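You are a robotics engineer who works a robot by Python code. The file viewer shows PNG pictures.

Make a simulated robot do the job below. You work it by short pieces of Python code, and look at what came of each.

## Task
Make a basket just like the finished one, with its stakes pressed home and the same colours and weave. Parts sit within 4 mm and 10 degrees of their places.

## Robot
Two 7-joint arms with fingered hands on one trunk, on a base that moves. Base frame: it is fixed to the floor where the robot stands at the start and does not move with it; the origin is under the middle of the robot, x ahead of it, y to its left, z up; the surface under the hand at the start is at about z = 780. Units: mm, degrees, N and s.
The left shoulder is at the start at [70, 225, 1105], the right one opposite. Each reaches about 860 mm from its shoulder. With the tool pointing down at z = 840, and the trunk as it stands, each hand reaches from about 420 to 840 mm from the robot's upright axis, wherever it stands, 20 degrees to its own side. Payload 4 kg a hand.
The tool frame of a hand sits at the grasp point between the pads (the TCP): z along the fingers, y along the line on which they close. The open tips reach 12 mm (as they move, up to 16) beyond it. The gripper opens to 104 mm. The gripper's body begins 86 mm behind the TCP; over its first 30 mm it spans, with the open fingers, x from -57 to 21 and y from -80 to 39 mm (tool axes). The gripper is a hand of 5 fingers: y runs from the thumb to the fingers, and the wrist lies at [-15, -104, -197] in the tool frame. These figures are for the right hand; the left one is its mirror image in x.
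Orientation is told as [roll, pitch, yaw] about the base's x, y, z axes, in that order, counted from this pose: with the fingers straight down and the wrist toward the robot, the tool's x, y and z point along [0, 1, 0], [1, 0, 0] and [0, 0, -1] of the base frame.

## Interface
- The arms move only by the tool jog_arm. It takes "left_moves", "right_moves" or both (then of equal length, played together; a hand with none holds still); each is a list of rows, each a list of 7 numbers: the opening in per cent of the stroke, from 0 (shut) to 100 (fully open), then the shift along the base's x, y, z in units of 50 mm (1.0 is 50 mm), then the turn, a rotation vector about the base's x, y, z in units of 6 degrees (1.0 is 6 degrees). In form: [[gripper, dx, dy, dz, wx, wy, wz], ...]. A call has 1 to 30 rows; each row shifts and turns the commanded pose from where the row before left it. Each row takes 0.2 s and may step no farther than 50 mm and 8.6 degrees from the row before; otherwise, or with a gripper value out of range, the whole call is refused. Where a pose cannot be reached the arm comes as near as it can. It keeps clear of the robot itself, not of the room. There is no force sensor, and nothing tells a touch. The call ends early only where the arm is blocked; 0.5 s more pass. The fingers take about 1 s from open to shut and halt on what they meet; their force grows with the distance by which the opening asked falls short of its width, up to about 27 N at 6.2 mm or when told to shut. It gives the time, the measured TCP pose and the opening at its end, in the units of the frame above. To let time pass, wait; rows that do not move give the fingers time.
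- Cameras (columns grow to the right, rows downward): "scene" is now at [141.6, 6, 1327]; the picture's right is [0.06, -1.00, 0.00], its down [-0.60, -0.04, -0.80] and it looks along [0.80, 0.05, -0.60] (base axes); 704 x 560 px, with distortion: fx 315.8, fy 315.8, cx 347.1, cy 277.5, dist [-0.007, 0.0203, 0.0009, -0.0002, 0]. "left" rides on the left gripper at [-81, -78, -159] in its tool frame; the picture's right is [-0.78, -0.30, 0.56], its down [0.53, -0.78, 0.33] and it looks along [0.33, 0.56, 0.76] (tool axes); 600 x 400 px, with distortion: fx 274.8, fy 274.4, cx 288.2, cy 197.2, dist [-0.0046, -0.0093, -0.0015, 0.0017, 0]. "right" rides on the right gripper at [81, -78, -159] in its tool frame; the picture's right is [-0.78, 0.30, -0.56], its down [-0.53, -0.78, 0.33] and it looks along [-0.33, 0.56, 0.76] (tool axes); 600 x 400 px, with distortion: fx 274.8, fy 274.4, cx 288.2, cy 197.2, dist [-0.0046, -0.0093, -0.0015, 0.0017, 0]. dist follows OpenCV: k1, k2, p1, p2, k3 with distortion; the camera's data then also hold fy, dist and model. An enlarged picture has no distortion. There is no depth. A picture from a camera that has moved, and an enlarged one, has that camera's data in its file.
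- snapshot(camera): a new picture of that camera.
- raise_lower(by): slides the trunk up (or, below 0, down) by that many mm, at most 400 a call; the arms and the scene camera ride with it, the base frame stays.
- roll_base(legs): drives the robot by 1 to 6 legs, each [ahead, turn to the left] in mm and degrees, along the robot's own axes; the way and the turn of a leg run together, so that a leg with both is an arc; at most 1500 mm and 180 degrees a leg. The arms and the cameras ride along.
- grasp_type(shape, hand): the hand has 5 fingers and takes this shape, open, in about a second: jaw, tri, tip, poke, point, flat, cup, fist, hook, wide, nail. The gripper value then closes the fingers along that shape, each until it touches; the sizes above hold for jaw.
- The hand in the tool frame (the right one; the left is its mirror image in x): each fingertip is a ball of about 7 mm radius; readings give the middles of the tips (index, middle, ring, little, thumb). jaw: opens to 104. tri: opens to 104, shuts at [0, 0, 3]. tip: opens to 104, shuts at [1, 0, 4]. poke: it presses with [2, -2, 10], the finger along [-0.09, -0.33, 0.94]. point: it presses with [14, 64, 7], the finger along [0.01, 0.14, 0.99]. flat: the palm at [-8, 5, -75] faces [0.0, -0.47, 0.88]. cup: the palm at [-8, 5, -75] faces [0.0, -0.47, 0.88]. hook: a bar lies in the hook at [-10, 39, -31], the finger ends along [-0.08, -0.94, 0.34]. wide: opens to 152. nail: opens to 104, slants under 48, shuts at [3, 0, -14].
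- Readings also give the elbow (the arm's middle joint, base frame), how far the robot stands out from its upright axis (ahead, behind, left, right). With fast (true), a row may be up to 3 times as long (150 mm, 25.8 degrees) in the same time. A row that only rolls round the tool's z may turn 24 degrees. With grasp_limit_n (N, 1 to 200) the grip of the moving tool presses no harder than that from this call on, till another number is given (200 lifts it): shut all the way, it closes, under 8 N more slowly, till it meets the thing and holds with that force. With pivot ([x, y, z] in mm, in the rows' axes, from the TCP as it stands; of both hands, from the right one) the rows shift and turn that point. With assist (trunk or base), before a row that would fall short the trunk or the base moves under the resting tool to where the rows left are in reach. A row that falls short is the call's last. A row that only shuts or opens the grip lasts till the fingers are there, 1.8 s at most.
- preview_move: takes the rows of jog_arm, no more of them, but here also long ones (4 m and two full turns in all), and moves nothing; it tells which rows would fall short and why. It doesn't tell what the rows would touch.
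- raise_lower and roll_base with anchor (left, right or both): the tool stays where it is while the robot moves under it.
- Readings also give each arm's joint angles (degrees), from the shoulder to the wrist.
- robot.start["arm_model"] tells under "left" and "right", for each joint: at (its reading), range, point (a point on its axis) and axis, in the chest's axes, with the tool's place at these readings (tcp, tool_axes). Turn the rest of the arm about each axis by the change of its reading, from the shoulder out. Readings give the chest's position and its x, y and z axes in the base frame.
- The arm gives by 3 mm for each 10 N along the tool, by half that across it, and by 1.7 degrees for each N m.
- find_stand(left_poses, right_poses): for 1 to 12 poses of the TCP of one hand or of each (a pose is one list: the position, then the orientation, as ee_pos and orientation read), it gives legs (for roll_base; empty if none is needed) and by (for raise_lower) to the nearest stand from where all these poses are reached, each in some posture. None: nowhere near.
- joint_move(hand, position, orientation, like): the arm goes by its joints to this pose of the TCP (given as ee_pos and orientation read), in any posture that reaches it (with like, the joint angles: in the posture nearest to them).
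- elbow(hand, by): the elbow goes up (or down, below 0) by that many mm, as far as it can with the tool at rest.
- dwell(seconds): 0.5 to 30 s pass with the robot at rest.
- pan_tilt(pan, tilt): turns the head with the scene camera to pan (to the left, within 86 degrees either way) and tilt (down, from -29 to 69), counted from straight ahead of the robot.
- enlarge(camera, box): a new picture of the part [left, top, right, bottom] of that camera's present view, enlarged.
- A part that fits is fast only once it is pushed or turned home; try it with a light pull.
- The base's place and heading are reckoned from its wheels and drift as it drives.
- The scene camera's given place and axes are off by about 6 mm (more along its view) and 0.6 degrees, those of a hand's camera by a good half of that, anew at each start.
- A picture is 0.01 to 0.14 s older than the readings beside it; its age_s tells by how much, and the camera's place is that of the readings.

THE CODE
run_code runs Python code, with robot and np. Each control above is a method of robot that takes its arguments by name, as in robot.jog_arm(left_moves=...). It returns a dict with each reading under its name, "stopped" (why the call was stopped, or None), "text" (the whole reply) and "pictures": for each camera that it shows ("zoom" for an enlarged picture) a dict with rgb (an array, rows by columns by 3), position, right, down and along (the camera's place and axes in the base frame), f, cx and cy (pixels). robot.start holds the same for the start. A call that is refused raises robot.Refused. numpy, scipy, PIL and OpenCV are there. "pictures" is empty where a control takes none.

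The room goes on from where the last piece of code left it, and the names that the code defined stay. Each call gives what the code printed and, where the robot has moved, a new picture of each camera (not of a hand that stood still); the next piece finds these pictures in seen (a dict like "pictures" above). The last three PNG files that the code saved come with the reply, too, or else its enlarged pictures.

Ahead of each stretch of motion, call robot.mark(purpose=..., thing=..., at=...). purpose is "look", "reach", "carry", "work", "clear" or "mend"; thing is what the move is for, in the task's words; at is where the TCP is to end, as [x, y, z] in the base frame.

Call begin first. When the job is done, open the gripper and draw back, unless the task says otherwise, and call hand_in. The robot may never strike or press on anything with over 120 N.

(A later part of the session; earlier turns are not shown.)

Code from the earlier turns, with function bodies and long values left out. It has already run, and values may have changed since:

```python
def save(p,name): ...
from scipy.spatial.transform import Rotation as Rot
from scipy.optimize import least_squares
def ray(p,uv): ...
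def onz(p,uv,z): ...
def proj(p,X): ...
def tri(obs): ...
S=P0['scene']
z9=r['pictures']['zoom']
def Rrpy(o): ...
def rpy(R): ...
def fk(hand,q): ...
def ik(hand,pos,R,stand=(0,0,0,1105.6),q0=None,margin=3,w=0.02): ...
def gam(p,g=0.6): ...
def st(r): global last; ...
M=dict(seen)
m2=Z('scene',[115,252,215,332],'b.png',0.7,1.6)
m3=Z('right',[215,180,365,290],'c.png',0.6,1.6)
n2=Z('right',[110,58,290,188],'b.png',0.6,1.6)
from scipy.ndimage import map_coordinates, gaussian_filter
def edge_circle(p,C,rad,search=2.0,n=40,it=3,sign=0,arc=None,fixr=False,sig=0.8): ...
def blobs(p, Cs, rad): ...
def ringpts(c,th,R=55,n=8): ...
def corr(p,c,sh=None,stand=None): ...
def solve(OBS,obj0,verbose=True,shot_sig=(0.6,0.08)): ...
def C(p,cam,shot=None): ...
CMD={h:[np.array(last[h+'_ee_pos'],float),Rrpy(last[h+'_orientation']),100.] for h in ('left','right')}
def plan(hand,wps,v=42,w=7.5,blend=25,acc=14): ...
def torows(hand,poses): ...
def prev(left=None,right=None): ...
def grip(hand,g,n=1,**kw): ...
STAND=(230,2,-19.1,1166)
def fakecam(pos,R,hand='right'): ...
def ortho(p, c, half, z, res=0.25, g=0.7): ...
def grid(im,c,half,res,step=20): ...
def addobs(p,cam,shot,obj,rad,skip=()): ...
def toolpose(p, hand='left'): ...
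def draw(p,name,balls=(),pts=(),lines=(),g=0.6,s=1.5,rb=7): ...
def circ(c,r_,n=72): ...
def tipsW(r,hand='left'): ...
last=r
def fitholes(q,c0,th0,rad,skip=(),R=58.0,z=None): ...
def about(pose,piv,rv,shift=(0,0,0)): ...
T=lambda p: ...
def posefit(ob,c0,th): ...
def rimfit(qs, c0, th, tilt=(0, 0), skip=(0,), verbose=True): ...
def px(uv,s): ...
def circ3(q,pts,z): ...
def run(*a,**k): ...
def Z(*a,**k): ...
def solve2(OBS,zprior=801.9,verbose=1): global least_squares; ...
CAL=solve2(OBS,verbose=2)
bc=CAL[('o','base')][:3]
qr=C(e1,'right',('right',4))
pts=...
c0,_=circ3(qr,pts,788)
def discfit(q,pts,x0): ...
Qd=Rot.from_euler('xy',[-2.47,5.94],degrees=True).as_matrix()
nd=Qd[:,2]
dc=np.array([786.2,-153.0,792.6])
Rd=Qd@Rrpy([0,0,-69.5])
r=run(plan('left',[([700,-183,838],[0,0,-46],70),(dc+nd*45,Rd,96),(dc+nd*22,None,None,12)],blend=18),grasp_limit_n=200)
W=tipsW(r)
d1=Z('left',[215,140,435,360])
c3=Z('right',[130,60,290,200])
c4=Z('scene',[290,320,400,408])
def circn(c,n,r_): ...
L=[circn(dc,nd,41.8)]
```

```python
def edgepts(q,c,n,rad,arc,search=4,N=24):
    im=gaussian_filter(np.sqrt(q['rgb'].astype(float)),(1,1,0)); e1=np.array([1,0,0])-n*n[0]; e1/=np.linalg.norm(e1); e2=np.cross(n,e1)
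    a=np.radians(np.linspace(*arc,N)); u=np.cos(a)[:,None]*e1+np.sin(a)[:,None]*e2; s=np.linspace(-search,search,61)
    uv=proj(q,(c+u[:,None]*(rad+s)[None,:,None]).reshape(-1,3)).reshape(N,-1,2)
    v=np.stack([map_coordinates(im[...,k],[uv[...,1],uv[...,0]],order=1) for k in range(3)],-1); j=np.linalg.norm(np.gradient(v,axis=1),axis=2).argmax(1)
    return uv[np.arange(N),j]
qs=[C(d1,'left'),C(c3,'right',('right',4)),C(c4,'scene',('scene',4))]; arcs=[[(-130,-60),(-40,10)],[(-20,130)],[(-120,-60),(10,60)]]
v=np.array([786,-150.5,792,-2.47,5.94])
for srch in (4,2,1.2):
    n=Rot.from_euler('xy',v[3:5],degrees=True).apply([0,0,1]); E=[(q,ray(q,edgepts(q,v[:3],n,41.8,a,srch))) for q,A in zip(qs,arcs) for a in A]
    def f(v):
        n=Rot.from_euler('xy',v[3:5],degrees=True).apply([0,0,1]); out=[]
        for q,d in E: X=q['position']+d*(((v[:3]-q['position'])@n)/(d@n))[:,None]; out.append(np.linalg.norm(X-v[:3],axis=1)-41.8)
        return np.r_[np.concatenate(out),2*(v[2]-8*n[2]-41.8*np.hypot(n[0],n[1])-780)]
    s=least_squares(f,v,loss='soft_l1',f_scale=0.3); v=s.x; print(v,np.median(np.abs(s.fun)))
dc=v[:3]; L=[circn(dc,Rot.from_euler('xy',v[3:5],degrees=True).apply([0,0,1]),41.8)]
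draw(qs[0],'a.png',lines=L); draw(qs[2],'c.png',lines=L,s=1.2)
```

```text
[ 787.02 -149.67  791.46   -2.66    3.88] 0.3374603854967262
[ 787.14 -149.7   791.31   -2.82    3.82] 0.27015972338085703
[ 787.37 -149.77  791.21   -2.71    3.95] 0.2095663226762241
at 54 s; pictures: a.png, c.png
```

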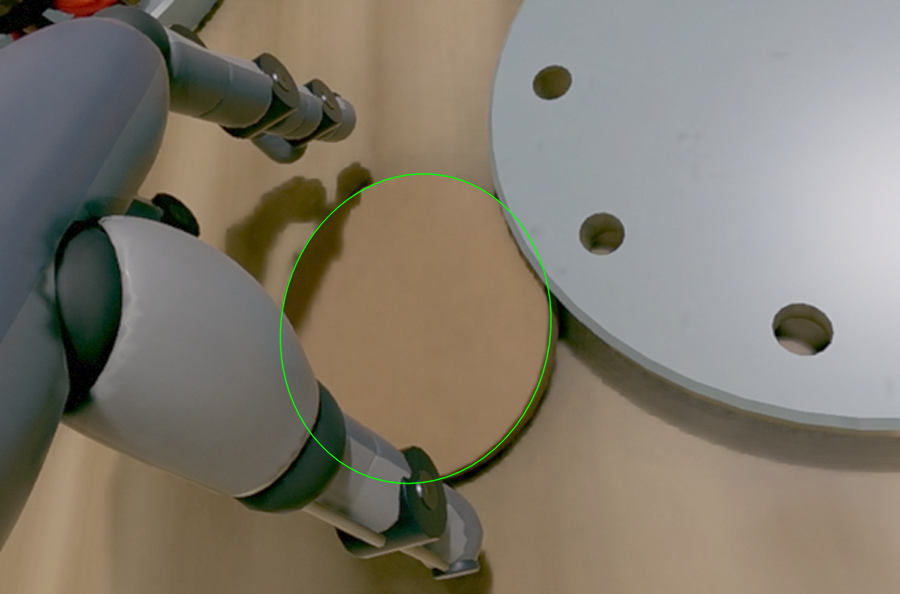

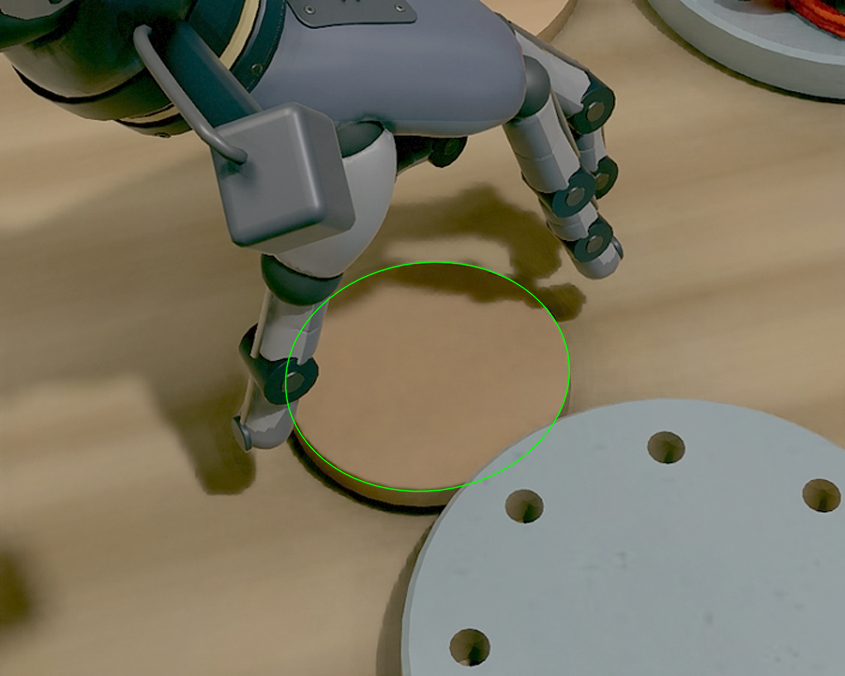

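```python
Qd=Rot.from_euler('xy',[-2.4,4.1],degrees=True).as_matrix(); Rd=Qd@Rrpy([0,-0.6,-69.5])
r=run(plan('left',[([787.3,-149.0,790.8],Rd,92,8)]))
W=tipsW(r); print(r['left_fingertips'],W[[0,1,4]])
r=grip('left',0,grasp_limit_n=6); W=tipsW(r); print(r['left_fingertips'],W[[0,1,4]])
robot.mark(purpose='carry',thing='disc (basket floor)',at=[794,-146,825])
r=run(plan('left',[([794,-146.3,793],None,None,5),([794,-146.3,825],[0,-0.6,-69.5],None,10)],blend=3)); print(r['left_fingertips'])
d1=Z('left',[215,140,435,360],'a.png',0.6,1.5); c3=Z('right',[150,70,270,190],'b.png',0.6,1.5); c4=Z('scene',[305,325,385,389],'c.png',0.6,1.3)
```

```text
left t 54.6 rows 4 cmd [ 787.3 -149.   790.8] [ -4.68  -1.41 -69.33] err [ 0.2 -1.4  0.2] [0.24 0.22 0.03] w 94.8 q [45.5, 24.1, -53.6, 84.0, 57.6, -59.7, -6.7] elb [624.6, 230.0, 959.5] chest z 1167.2
[[-7.9, 50.4, 4.9], [9.2, 54.7, 4.6], [24.6, -7.0, -55.6], [35.7, -8.1, -61.5], [0.0, -56.1, 1.8]] [[ 797.59 -200.54  787.75]
 [ 815.08 -198.55  786.7 ]
 [ 767.54  -98.02  788.13]]
left t 55.5 rows 1 cmd [ 787.3 -149.   790.8] [ -4.68  -1.41 -69.33] err [ 0.1 -1.2  0.3] [0.24 0.22 0.03] w 82.8 q [45.5, 24.1, -53.6, 84.0, 57.6, -59.8, -6.7] elb [622.6, 232.2, 958.8] chest z 1167.2
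[[-7.7, 49.5, 4.2], [8.4, 46.4, 3.2], [24.6, -7.0, -55.6], [35.7, -8.1, -61.5], [0.3, -48.0, 2.9]] [[ 797.41 -199.4   788.51]
 [ 811.4  -190.8   788.1 ]
 [ 770.51 -105.34  787.26]]
left t 57.2 rows 6 cmd [ 794.  -146.3  825. ] [ -0.   -0.6 -69.5] err [ 0.6 -1.  -0.1] [0.06 0.13 0.3 ] w 82.9 q [49.1, 25.3, -55.0, 88.2, 54.3, -63.2, -2.7] elb [638.0, 235.1, 972.8] chest z 1168.4
[[-7.7, 51.9, 5.0], [9.0, 47.9, 4.4], [25.0, -5.3, -65.0], [37.9, -5.2, -70.2], [0.1, -46.3, 3.1]]
at 57 s; pictures: scene, left, a.png, b.png, c.png
```

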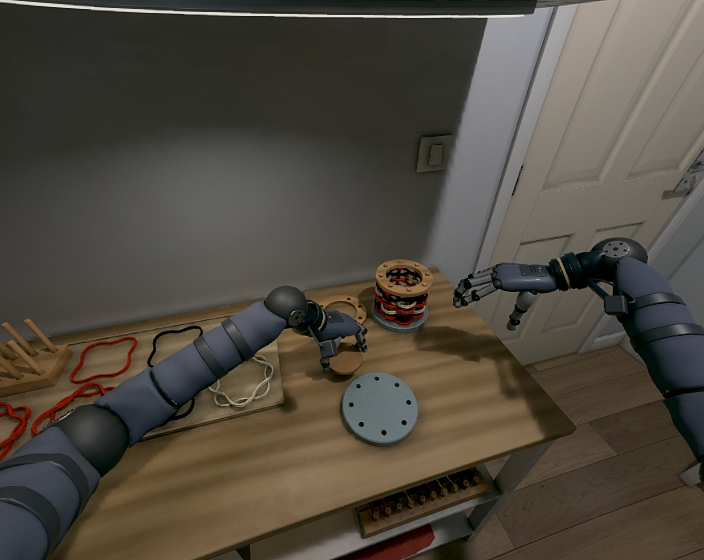

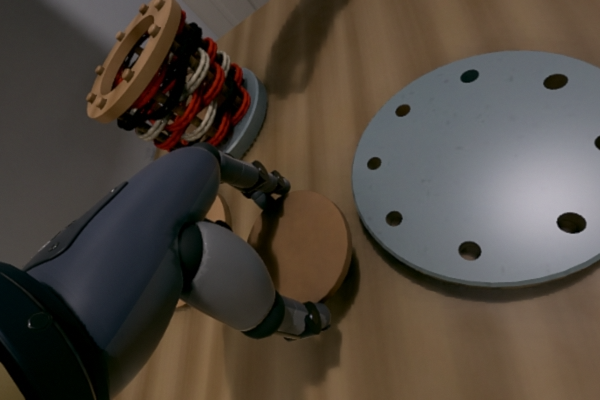

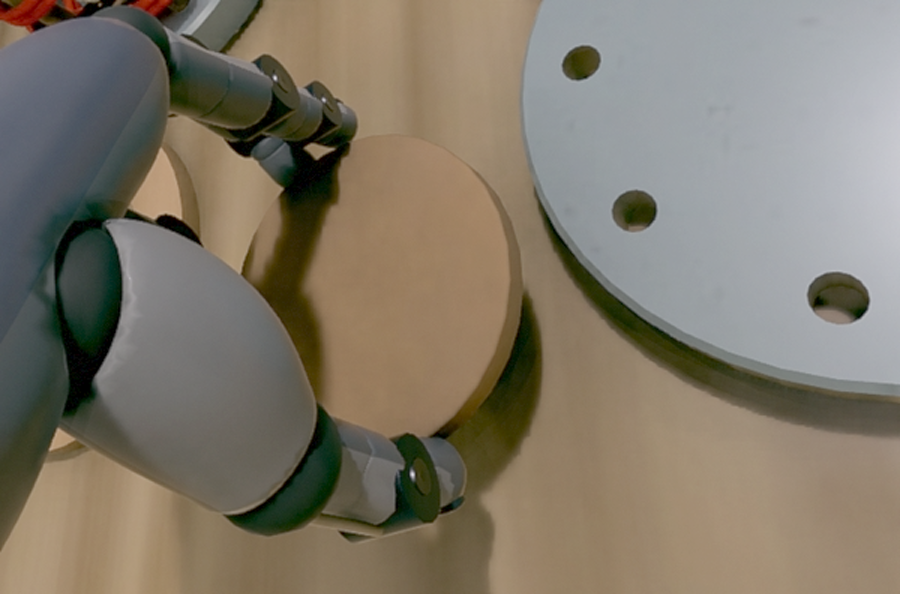

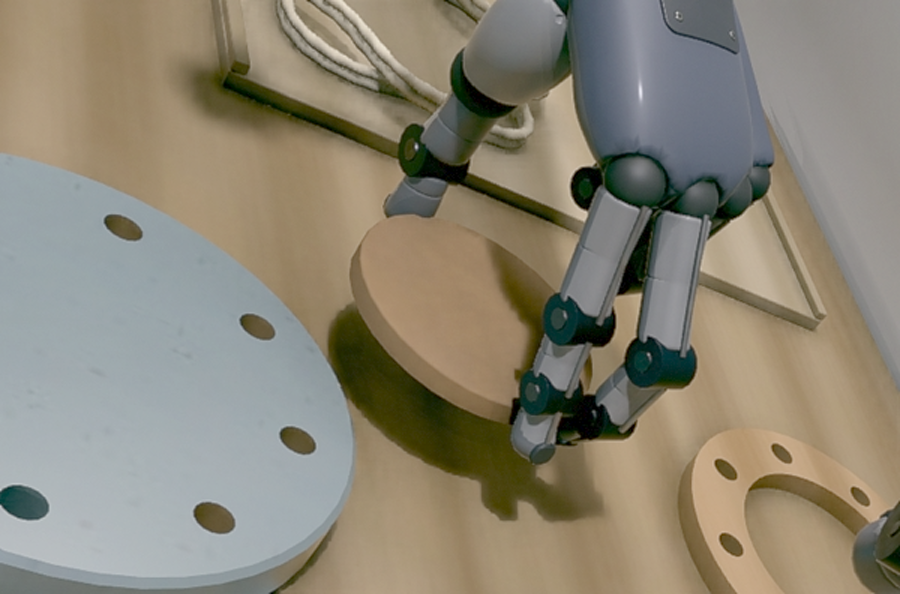

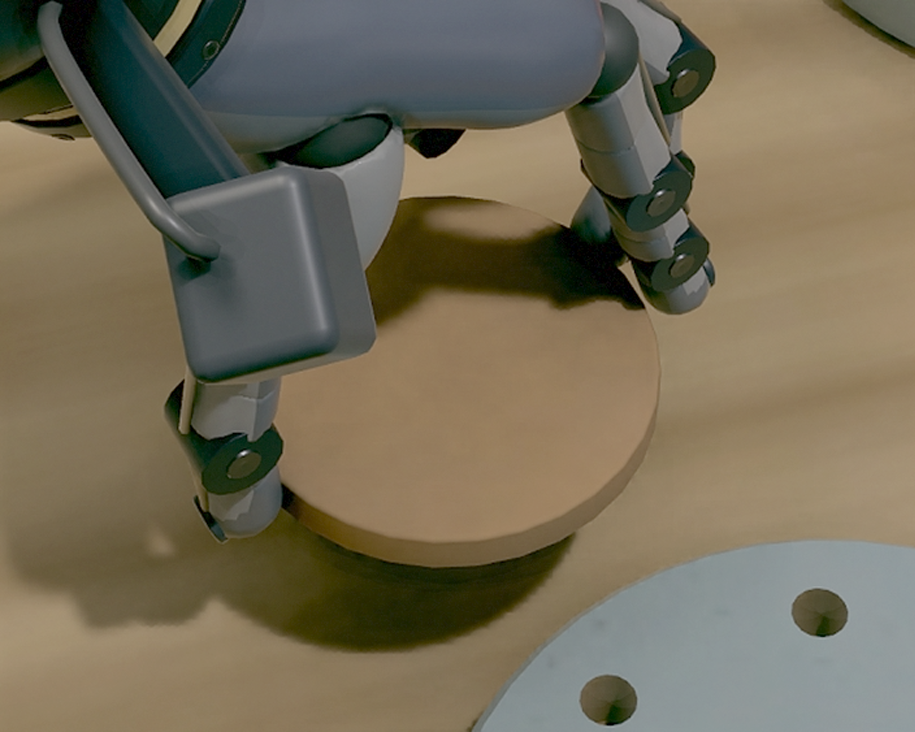

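```python
def discfit3(qs,arcs,v,rad=41.8,srchs=(4,2,1.2),prior=None):
    v=np.array(v,float)
    for srch in srchs:
        n=Rot.from_euler('xy',v[3:5],degrees=True).apply([0,0,1]); E=[(q,ray(q,edgepts(q,v[:3],n,rad,a,srch))) for q,A in zip(qs,arcs) for a in A]
        def f(v):
            n=Rot.from_euler('xy',v[3:5],degrees=True).apply([0,0,1]); out=[]
            for q,d in E: X=q['position']+d*(((v[:3]-q['position'])@n)/(d@n))[:,None]; out.append(np.linalg.norm(X-v[:3],axis=1)-rad)
            return np.concatenate(out+([] if prior is None else [prior(v)]))
        s=least_squares(f,v,loss='soft_l1',f_scale=0.3); v=s.x
    return v,np.median(np.abs(s.fun)).round(2)
qs=[C(d1,'left'),C(c3,'right',('right',4)),C(c4,'scene',('scene',4))]
v,e=discfit3(qs,[[(-220,-85)],[(0,100),(120,240)],[(-230,-90),(-30,20)]],[795.5,-149,825,0,0],srchs=(2.5,1.5,1)); print(v,e)
L=[circn(v[:3],Rot.from_euler('xy',v[3:5],degrees=True).apply([0,0,1]),41.8)]
draw(qs[0],'a.png',lines=L); draw(qs[1],'b.png',lines=L)
off=v[:3]-np.array(last['left_ee_pos']); print(off)
```

```text
[ 795.7  -148.14  824.28    1.47    0.78] 0.26
[ 1.1  -0.84 -0.62]
at 57 s; pictures: a.png, b.png
```

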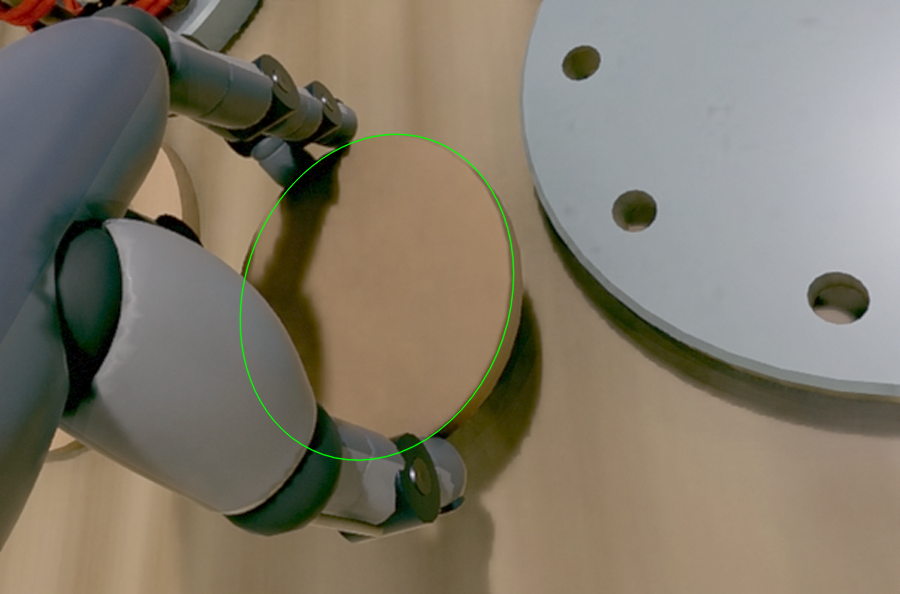

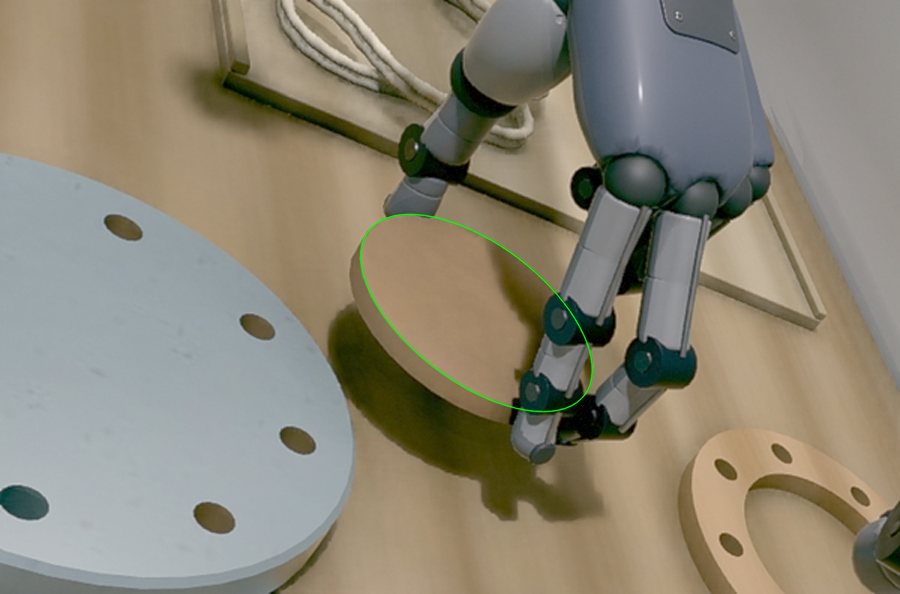

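```python
G=np.array([bc[0]-1.5,bc[1]+1.6,817])
robot.mark(purpose='carry',thing='disc (basket floor)',at=[G[0],G[1],813.5])
r=run(plan('left',[([G[0]+10,G[1]+4,826],None,None,26),(G,None,None,10)],blend=8)); print(r['left_fingertips'])
d1=Z('left',[215,130,445,370]); c3=Z('right',[35,60,215,200]); c4=Z('scene',[320,360,440,456])
def regbase(p,cam,skip=(),verbose=True,rad=5.2):
    # re-register one picture on the base's visible holes (small correction of the camera pose)
    q=C(p,cam); v=CAL[('o','base')]; Cs=ringpts(v[:3],v[3],v[4]); o,b=blobs(q,Cs,rad); o=[x for x in o if x[0] not in skip]
    k=[x[0] for x in o]; uv=np.array([x[1] for x in o])
    f=lambda s: np.r_[((proj(corr(p,CAL[cam],s),Cs[k]).reshape(-1,2)-uv)/0.3).ravel(),s/[.6,.6,.6,.08,.08,.08]]
    s=least_squares(f,np.zeros(6),loss='soft_l1')
    if verbose: print(cam,'holes',k,'corr',s.x,'max px',(np.abs(s.fun[:-6]).max()*0.3).round(2))
    return corr(p,CAL[cam],s.x)
qs=[regbase(d1,'left'),regbase(c3,'right'),regbase(c4,'scene')]
v,e=discfit3(qs[:2],[[(-220,-85)],[(20,100),(120,250)]],[bc[0],bc[1],816.4,1,0.7],srchs=(2.5,1.5,1)); print(v,e,v[:3]-bc)
L=[circn(v[:3],Rot.from_euler('xy',v[3:5],degrees=True).apply([0,0,1]),41.8)]
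draw(qs[0],'a.png',lines=L); draw(qs[1],'b.png',lines=L); _=draw(qs[2],'c.png',lines=L,s=1.2)
```

```text
left t 59.3 rows 8 cmd [ 679.2 -190.9  817. ] [ -0.   -0.6 -69.5] err [1.4 1.4 0.2] [0.08 0.35 0.1 ] w 82.0 q [42.7, 20.5, -60.4, 103.5, 38.7, -69.3, 15.3] elb [606.9, 215.6, 942.9] chest z 1168.4
[[-7.7, 51.9, 5.0], [9.0, 47.9, 4.4], [25.0, -5.3, -65.0], [36.9, -5.5, -71.5], [0.1, -46.3, 3.1]]
left holes [3, 4, 5, 6] corr [-0.5   0.33 -0.53  0.03  0.03  0.01] max px 0.13
right holes [4, 5, 6, 7] corr [-0.15  0.08  0.17  0.02  0.01  0.04] max px 0.13
scene holes [2, 3, 4, 5, 6] corr [-0.03  0.11  0.06  0.01 -0.01 -0.  ] max px 0.05
[ 680.48 -191.17  816.38    1.5     0.76] 0.16 [-0.22  1.34 14.46]
at 59 s; pictures: scene, left, a.png, b.png, c.png
```

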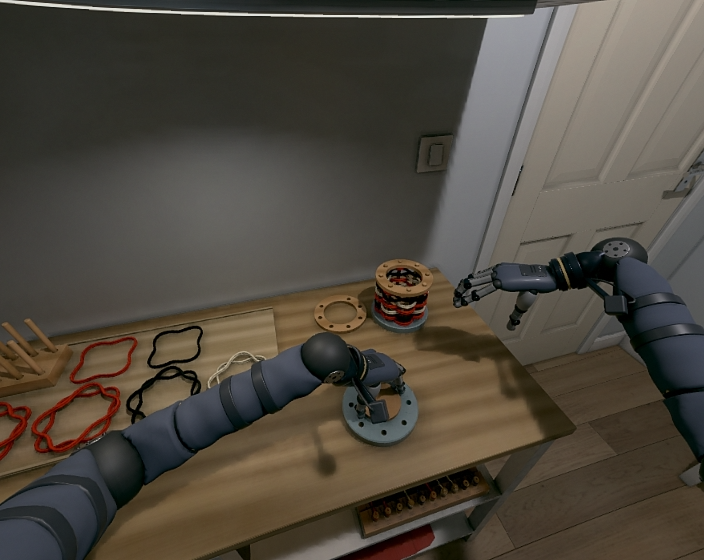

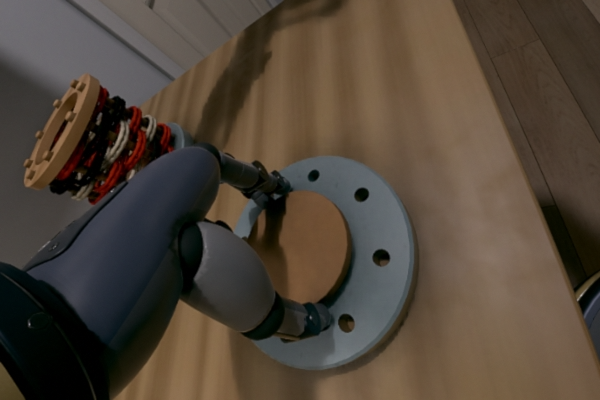

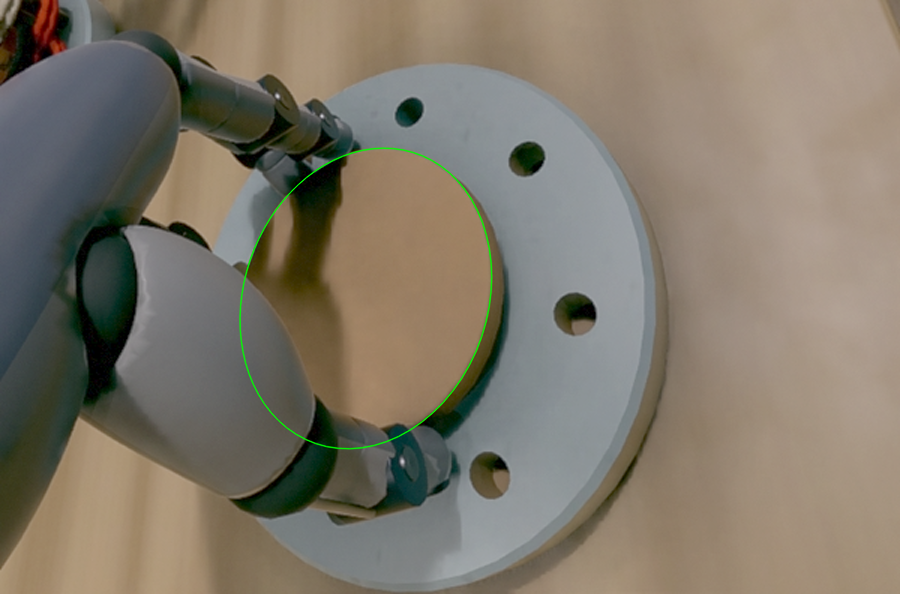

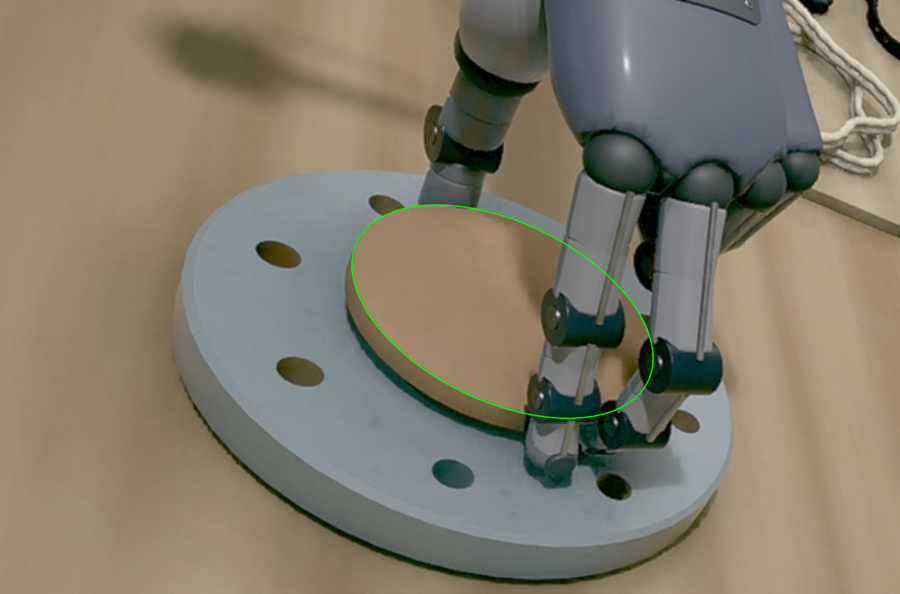

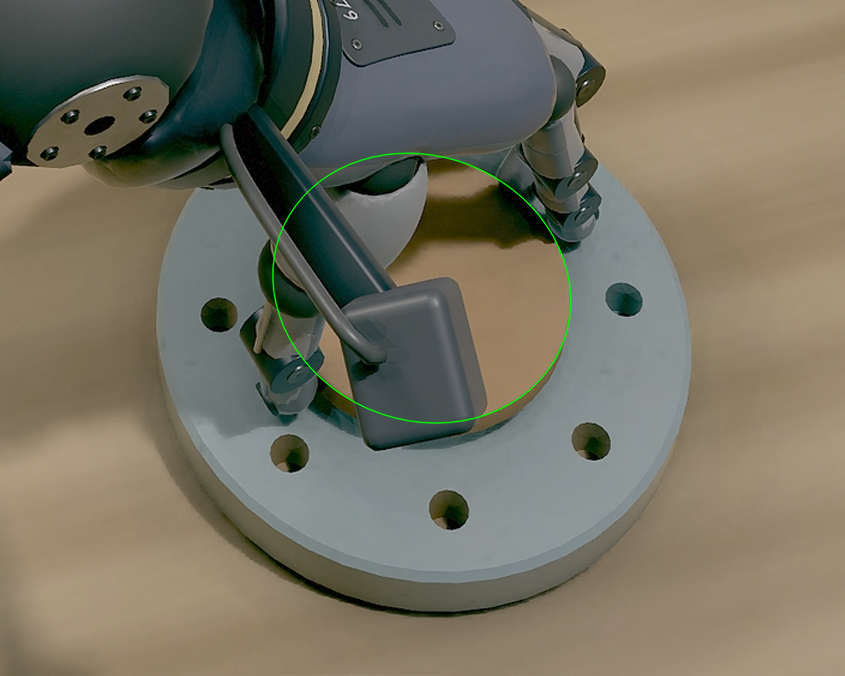

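```python
mc=CAL[('o','model')][:3]; L=[circ([mc[0],mc[1],809.9],41.8),circ([mc[0],mc[1],801.9],74)]
i1=draw(C(n2,'right',('right',2)),'a.png',lines=L,s=1.6); i2=draw(corr(m3,CAL['right'],CAL[('right',1)],CAL[('st',1)]),'b.png',lines=L,s=1.6)
r=run(plan('left',[(CMD['left'][0]+[0.2,-1.3,-3.8],None,None,3)]))
robot.mark(purpose='clear',thing='disc (basket floor)',at=[680,-192,850])
r=grip('left',96)
c3=Z('right',[35,60,215,200],'c.png',0.6,1.5); d1=Z('left',[215,130,445,370])
qs=[regbase(d1,'left'),regbase(c3,'right')]
v,e=discfit3(qs[:2],[[(-220,-85)],[(20,100),(120,250)]],[bc[0],bc[1],809.9,0,0],srchs=(2.5,1.5,1)); print(v,e,v[:3]-bc)
```

```text
left t 60.0 rows 2 cmd [ 679.4 -192.2  813.2] [ -0.   -0.6 -69.5] err [ 0.6 -0.5  0.8] [0.08 0.35 0.1 ] w 82.0 q [42.7, 20.1, -60.5, 102.7, 38.5, -68.8, 15.1] elb [610.8, 208.6, 940.5] chest z 1168.4
left t 65.2 rows 1 cmd [ 679.4 -192.2  813.2] [ -0.   -0.6 -69.5] err [ 0.6 -0.2  0.6] [0.08 0.35 0.1 ] w 95.0 q [42.6, 20.1, -60.5, 102.7, 38.5, -68.8, 15.1] elb [610.8, 208.6, 940.5] chest z 1168.4
left holes [3, 4, 5, 6] corr [-0.11 -0.18 -1.5   0.    0.01  0.  ] max px 0.13
right holes [3, 4, 5, 6] corr [-0.22  0.07  0.17  0.01  0.02  0.01] max px 0.11
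[ 680.27 -191.81  809.74   -1.79   -3.44] 0.46 [-0.43  0.69  7.82]
at 65 s; pictures: scene, left, a.png, b.png, c.png
```

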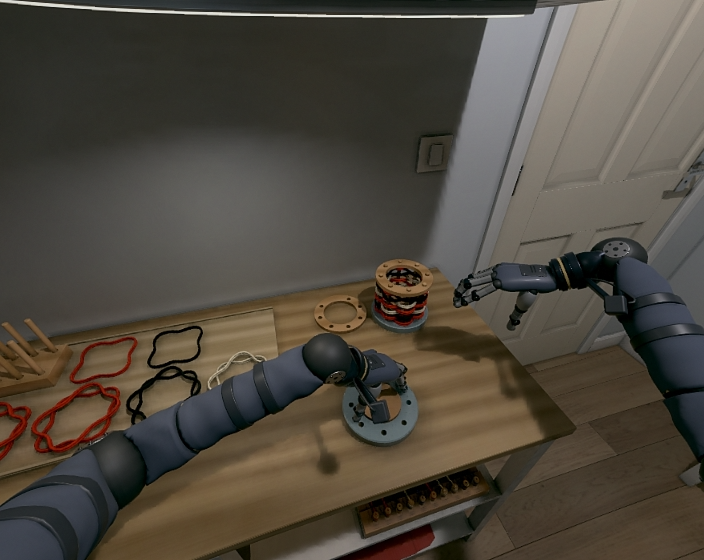

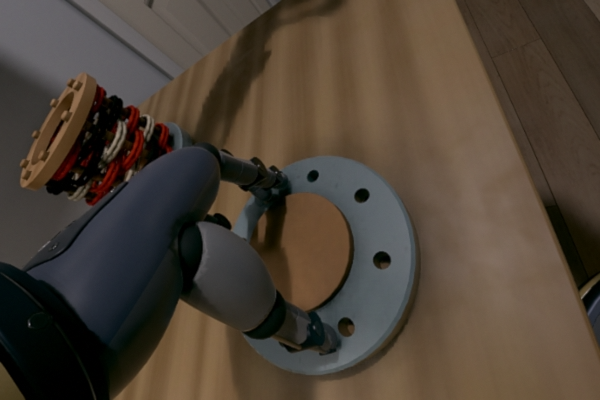

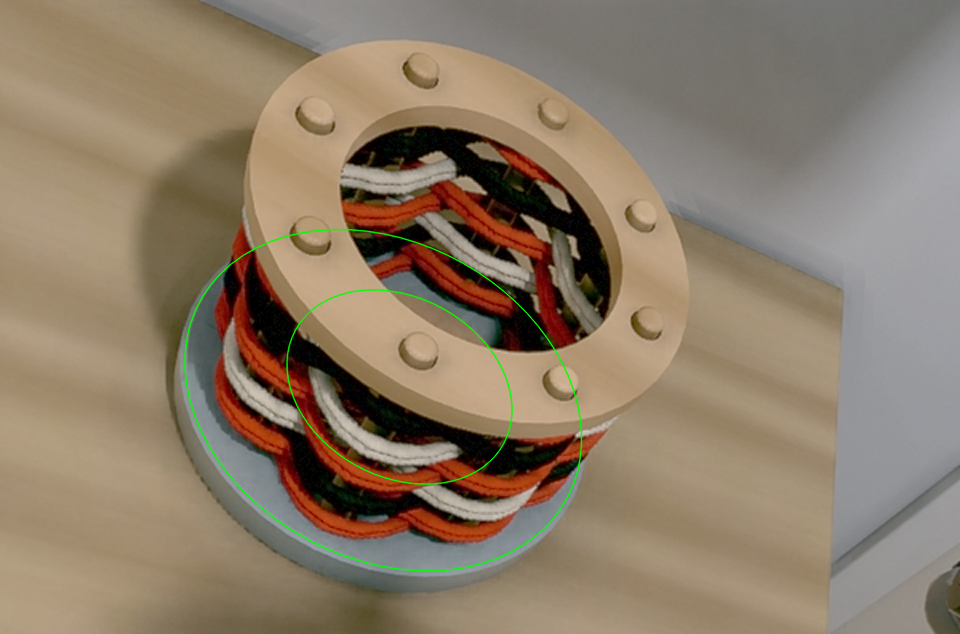

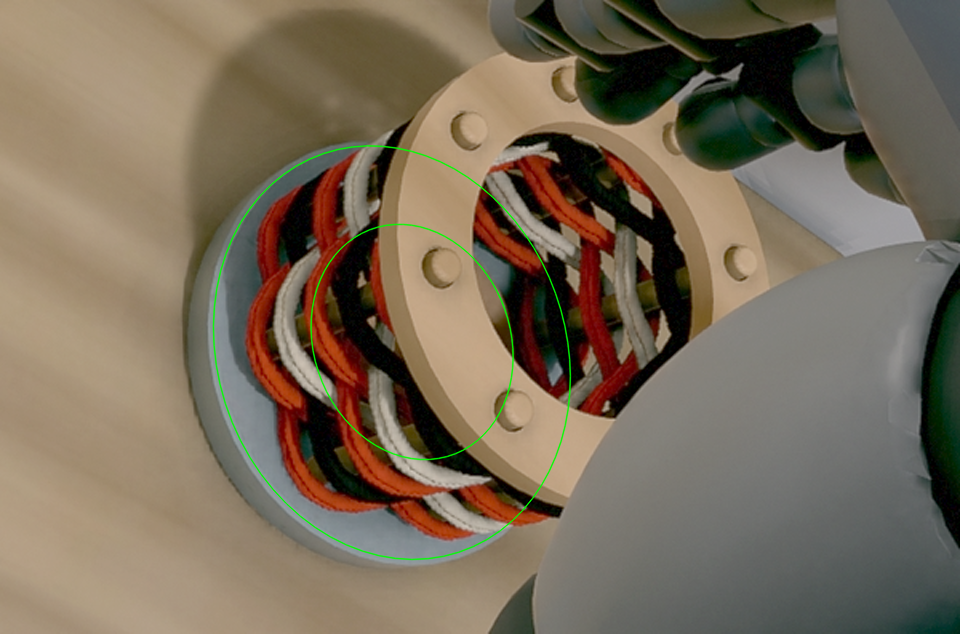

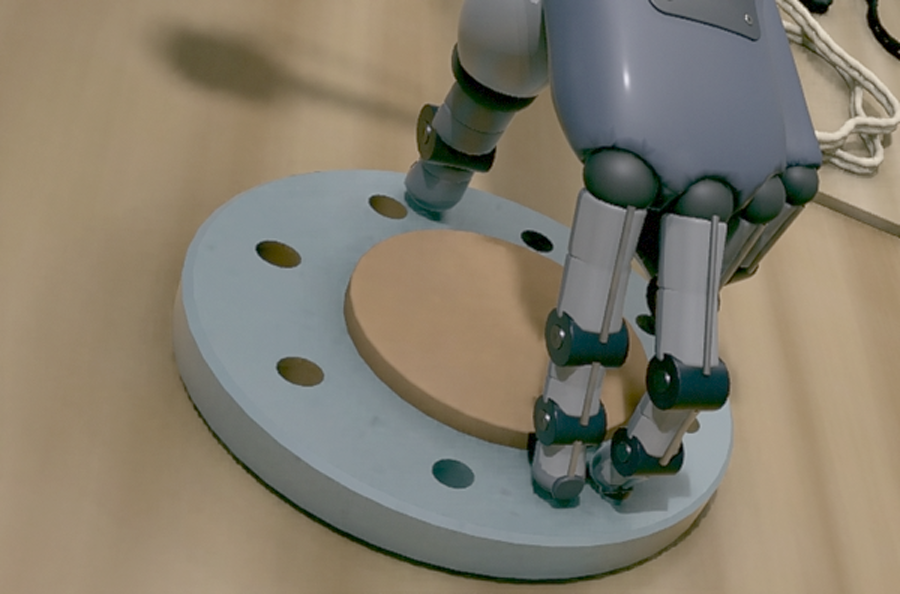

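```python
qm2=corr(m2,CAL['scene'],CAL[('scene',1)],CAL[('st',1)]); qz9=corr(z9,CAL['scene'],CAL[('scene',0)],CAL[('st',0)])
print('hole',tri([(qm2,px((779,664),1.6)),(qz9,(473,415))]),tri([(qm2,px((899,494),1.6)),(qz9,(530,340))]),'corner',tri([(qm2,px((811,721),1.6)),(qz9,(497,438))]),tri([(qm2,px((849,811),1.6)),(qz9,(511,498))]))
print('top',tri([(qm2,px((152,306),1.6)),(qz9,(132,185))]),tri([(qm2,px((471,322),1.6)),(qz9,(314,189))]))
holes=[(779,664),(630,656),(481,648),(331,641),(899,494),(755,487),(613,480),(473,472)]; tops=[(634,329),(471,322),(311,314),(152,306),(770,166),(618,160),(466,153),(315,146)]
RH=onz(qm2,[px(u,1.6) for u in holes],818); print(RH)
for z in (918,922,926): print(z,(onz(qm2,[px(u,1.6) for u in tops],z)-RH)[:,:2].round(1).tolist())
qM=corr(M['scene'],CAL['scene'],CAL[('scene',1)],CAL[('st',1)]); qS=corr(S,CAL['scene'],CAL[('scene',0)],CAL[('st',0)])
print('table left edge',onz(qm2,[px((0,808),1.6),px((390,368),1.6)],780),'back',onz(qm2,px((1100,364),1.6),780))
print('wall foot',onz(qS,[(150,545),(175,497)],0))
d=ray(qm2,[px((192,0),1.6),px((328,285),1.6)]); print([qm2['position']+x*(1090-qm2['position'][0])/x[0] for x in d])
print(tri([(qM,(100,192)),(qS,(118,98))]))
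```

```text
hole (array([934.96, 478.28, 816.75]), array([0.3, 0.3])) (array([994.67, 477.81, 817.16]), array([0., 0.])) corner (array([914.96, 459.68, 819.26]), array([0.6, 0.6])) (array([915.87, 461.39, 789.42]), array([0.1, 0.1]))
top (array([934.34, 585.51, 916.33]), array([0.3, 0.3])) (array([931.54, 511.43, 918.4 ]), array([0.3, 0.3]))
[[933.83 477.62 818.  ]
 [933.89 513.38 818.  ]
 [933.94 549.32 818.  ]
 [933.66 585.49 818.  ]
 [993.75 477.09 818.  ]
 [993.71 513.49 818.  ]
 [993.7  549.59 818.  ]
 [994.09 585.58 818.  ]]
918 [[-1.4, -1.5], [-1.7, -1.1], [-1.6, -1.2], [-1.1, -1.6], [-1.7, -1.2], [-1.9, -1.9], [-1.8, -2.0], [-2.0, -2.0]]
922 [[-6.2, -5.4], [-6.5, -5.4], [-6.4, -5.8], [-5.9, -6.4], [-7.0, -5.1], [-7.2, -6.2], [-7.0, -6.6], [-7.3, -6.9]]
926 [[-11.0, -9.4], [-11.3, -9.7], [-11.1, -10.4], [-10.7, -11.3], [-12.2, -9.1], [-12.4, -10.5], [-12.3, -11.1], [-12.6, -11.7]]
table left edge [[ 910.71  668.59  780.  ]
 [1075.7   670.27  780.  ]] back [1091.45  477.96  780.  ]
wall foot [[393.27 669.64   0.  ]
 [523.6  657.57   0.  ]]
[array([1090.  ,  688.12,  889.1 ]), array([1090.  ,  689.77,  796.45])]
(array([ 789.21,  446.25, 1214.57]), array([34.2, 34.2]))
at 65 s; pictures: none, as the robot has not moved
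```

```python
STK=[np.array([x,y,916.7]) for x in (934,994) for y in (477.6,513.5,549.5,585.5)]
q0=np.array(last['left_joint angles'])
for i,(pi,ya) in enumerate([(-4,15),(-4,15),(-4,20),(-4,20),(-4,20),(-4,20),(-4,25),(-6,28)]):
    q,e,pts=ik('left',STK[i]+[0,0,-5],Rrpy([0,pi,ya]),STAND,np.array([50,65,-35,55,55,-65,20.])); print(i,round(e,1),q.round(0),pts[3].round(0))
pl=plan('left',[(CMD['left'][0]+[0,0,50],None,96,25),([790,120,950],[0,-3,-25],60,48),([925,450,965],[0,-4,15],32,48),([934,477.6,938],None,None,14)],blend=40)
prev(pl)
robot.mark(purpose='reach',thing='stake 1',at=[934,477.6,910])
r=run(pl,grasp_limit_n=200)
d1=Z('left',[215,170,415,340],'a.png',0.6,1.5); c4=Z('scene',[0,290,110,400],'b.png',0.6,1.3); c3=Z('right',[35,60,215,200],'c.png',0.6,1.3)
```

```text
0 0.0 [ 35.  86. -43.  77.  66. -46.  34.] [ 510.  490. 1143.]
1 0.0 [ 35.  86. -42.  71.  73. -44.  26.] [ 509.  491. 1144.]
2 0.0 [ 35.  85. -41.  65.  72. -44.  25.] [ 512.  489. 1139.]
3 0.0 [ 34.  82. -36.  56.  77. -45.  14.] [ 518.  485. 1129.]
4 0.0 [ 45.  69. -33.  60.  53. -57.  27.] [ 568.  444. 1086.]
5 0.0 [ 47.  68. -32.  53.  56. -54.  19.] [ 571.  442. 1088.]
6 0.0 [ 51.  67. -33.  45.  54. -54.  17.] [ 580.  435. 1091.]
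7 0.0 [ 54.  66. -33.  37.  54. -50.  14.] [ 586.  431. 1094.]
23 rows; every row is in reach
left fingertips at the last pose, as now bent (base frame): [[992.0, 483.0, 938.0], [987.0, 501.0, 938.0], [917.0, 499.0, 994.0], [913.0, 509.0, 1000.0], [878.0, 462.0, 933.0]]
left t 70.2 rows 23 cmd [934.  477.6 938. ] [ 0. -4. 15.] err [ 0.6 -0.5 -0.4] [-0.24  0.14 -0.11] w 35.0 q [20.1, 82.7, -18.2, 77.3, 64.1, -53.7, 30.0] elb [508.1, 492.8, 1127.3] chest z 1167.9
at 70 s; pictures: scene, left, a.png, b.png, c.png
```

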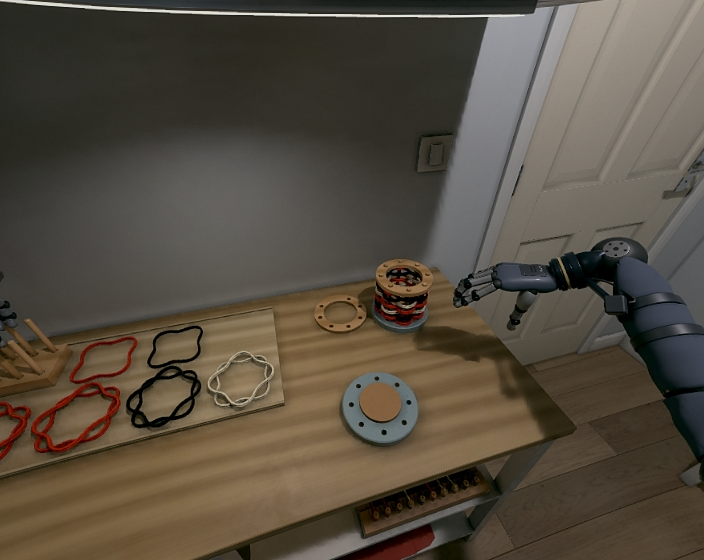

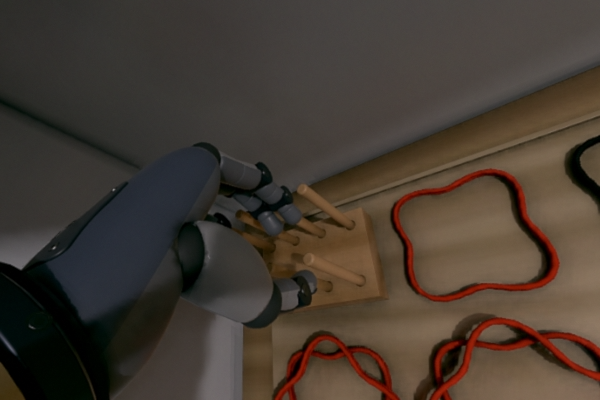

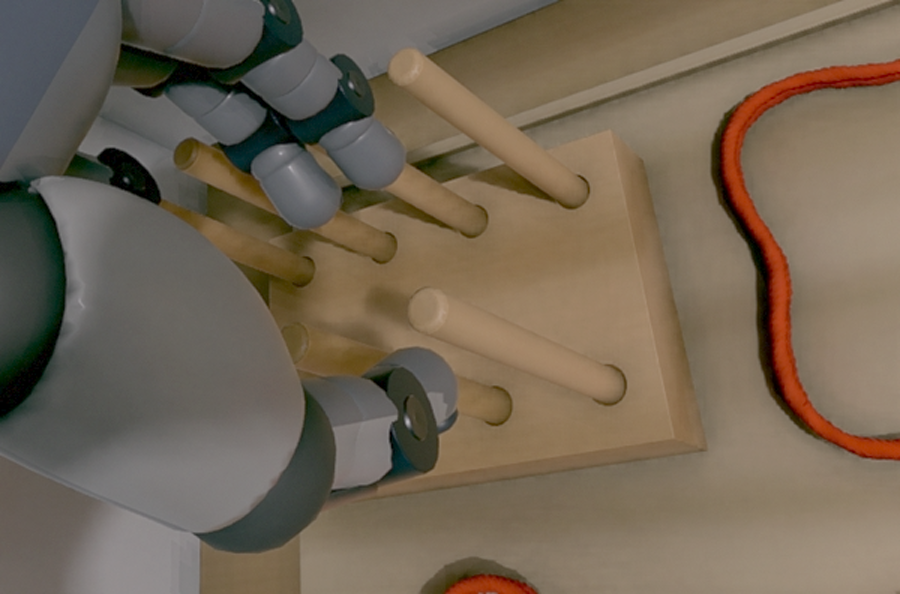

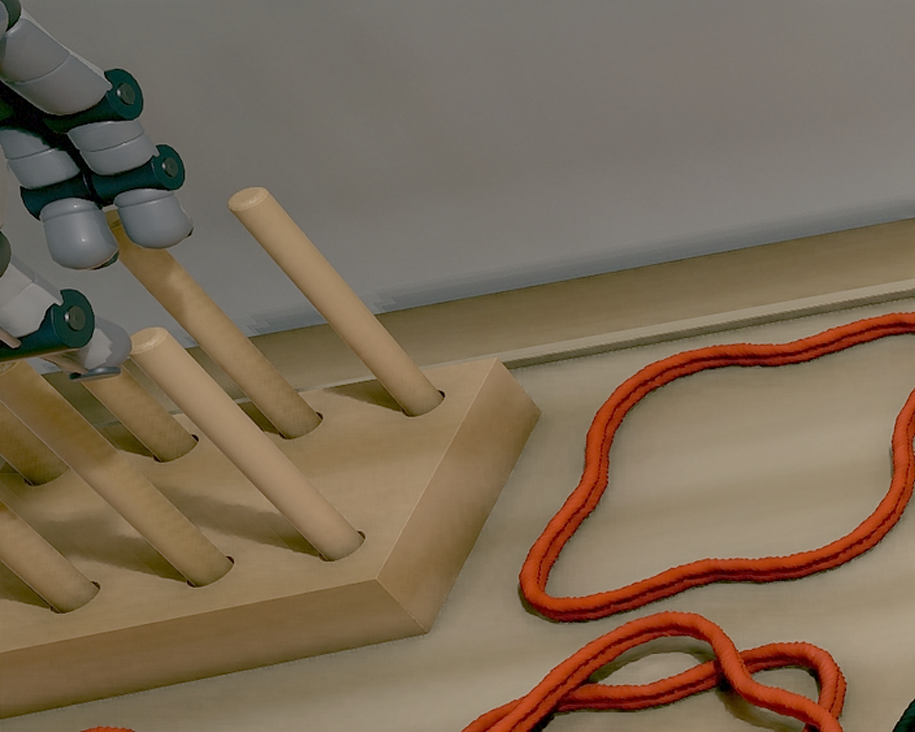

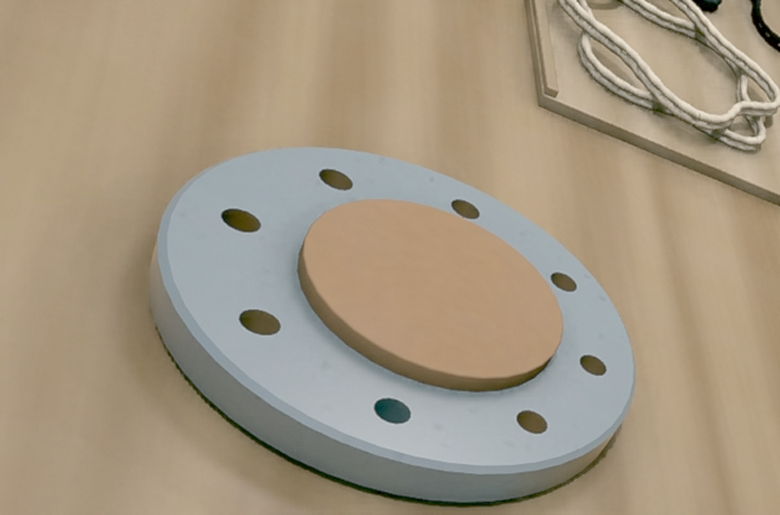

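```python
e4=Z('scene',[320,360,440,456]); qs4=regbase(e4,'scene'); print('disc',edge_circle(qs4,bc+[0,0,8],41.8,2,fixr=True,arc=(-100,80))[0]-bc, edge_circle(regbase(c3,'right'),bc+[0,0,8],41.8,2,fixr=True,arc=(0,160))[0]-bc)
ql=C(d1,'left'); qs=C(c4,'scene',('scene',4))
print('top0',tri([(ql,px((427,310),1.5)),(qs,px((148,341),1.3))]),'top4',tri([(ql,px((405,67),1.5)),(qs,px((248,199),1.3))]),'hole0',tri([(ql,px((607,384),1.5)),(qs,px((341,545),1.3))]),'hole4',tri([(ql,px((572,191),1.5)),(qs,px((423,402),1.3))]))
def rod_edges(q,A,B,rad,search=2.5,N=14,lo=0.1,hi=0.9,sig=0.8):
    """silhouette edge pixels of a rod from A to B: returns (side, uv, strength)"""
    im=gaussian_filter(np.sqrt(q['rgb'].astype(float)),(sig,sig,0)); h,w=im.shape[:2]; A=np.array(A,float);B=np.array(B,float); ax=(B-A)/np.linalg.norm(B-A); out=[]
    for t in np.linspace(lo,hi,N):
        P=A+(B-A)*t; n=np.cross(ax,P-q['position']); n/=np.linalg.norm(n)
        for sd in (-1,1):
            s=np.linspace(-search,search,41); uv=proj(q,P+sd*n*(rad+s)[:,None])
            if uv.min()<1 or uv[:,0].max()>w-2 or uv[:,1].max()>h-2: continue
            v=np.stack([map_coordinates(im[...,k],[uv[:,1],uv[:,0]],order=1) for k in range(3)],-1); g=np.linalg.norm(np.gradient(v,axis=0),axis=1); j=g[1:-1].argmax()+1
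            den=g[j-1]-2*g[j]+g[j+1]; o=np.clip(0.5*(g[j-1]-g[j+1])/den,-1,1) if den<-1e-9 else 0
            out.append((sd,uv[j]+o*(uv[j+1]-uv[j]),g[j]))
    return out
def rod_res(q,E,A,B,rad):
    ax=(B-A)/np.linalg.norm(B-A); d=ray(q,[e[1] for e in E]); sd=np.array([e[0] for e in E]); n=np.cross(ax,d); n/=np.linalg.norm(n,axis=1,keepdims=True)
    return sd*(n@(q['position']-A))-rad
for k in (0,4):
    A=np.r_[STK[k][:2],818.];B=STK[k]
    for q in (ql,qs):
        E=rod_edges(q,A,B,4.6); res=rod_res(q,E,A,B,0); sd=np.array([e[0] for e in E]); print(k,np.median(res[sd>0]).round(2),np.median(res[sd<0]).round(2),'dia',(np.median(res[sd>0])+np.median(res[sd<0])).round(2))
RP={}
for nm,box in dict(red3=[55,325,150,400],black3=[130,310,220,382],black=[112,352,212,436],white=[195,338,290,414],red2=[20,368,135,462]).items(): RP[nm]=Z('scene',box)
RP['red3L']=Z('left',[370,150,590,320])
```

```text
scene holes [0, 1, 2, 3, 4, 5, 6, 7] corr [-0.01  0.09  0.01  0.01 -0.01 -0.  ] max px 0.07
right holes [0, 1, 2, 3, 4, 5, 6, 7] corr [-0.26 -0.06  0.4   0.01  0.    0.01] max px 0.14
disc [ 0.91 -0.12  8.  ] [ 0.99 -1.    8.  ]
top0 (array([934.34, 476.89, 915.4 ]), array([0.6, 0.6])) top4 (array([993.66, 476.09, 916.7 ]), array([0.9, 0.9])) hole0 (array([933.54, 476.12, 818.7 ]), array([1., 1.])) hole4 (array([993.39, 475.79, 819.08]), array([0.9, 0.9]))
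0 3.1 6.17 dia 9.26
0 5.11 4.83 dia 9.94
4 3.26 6.9 dia 10.16
4 4.93 4.95 dia 9.88
at 70 s; pictures: 184_zoom.png, 185_zoom.png, 186_zoom.png
```

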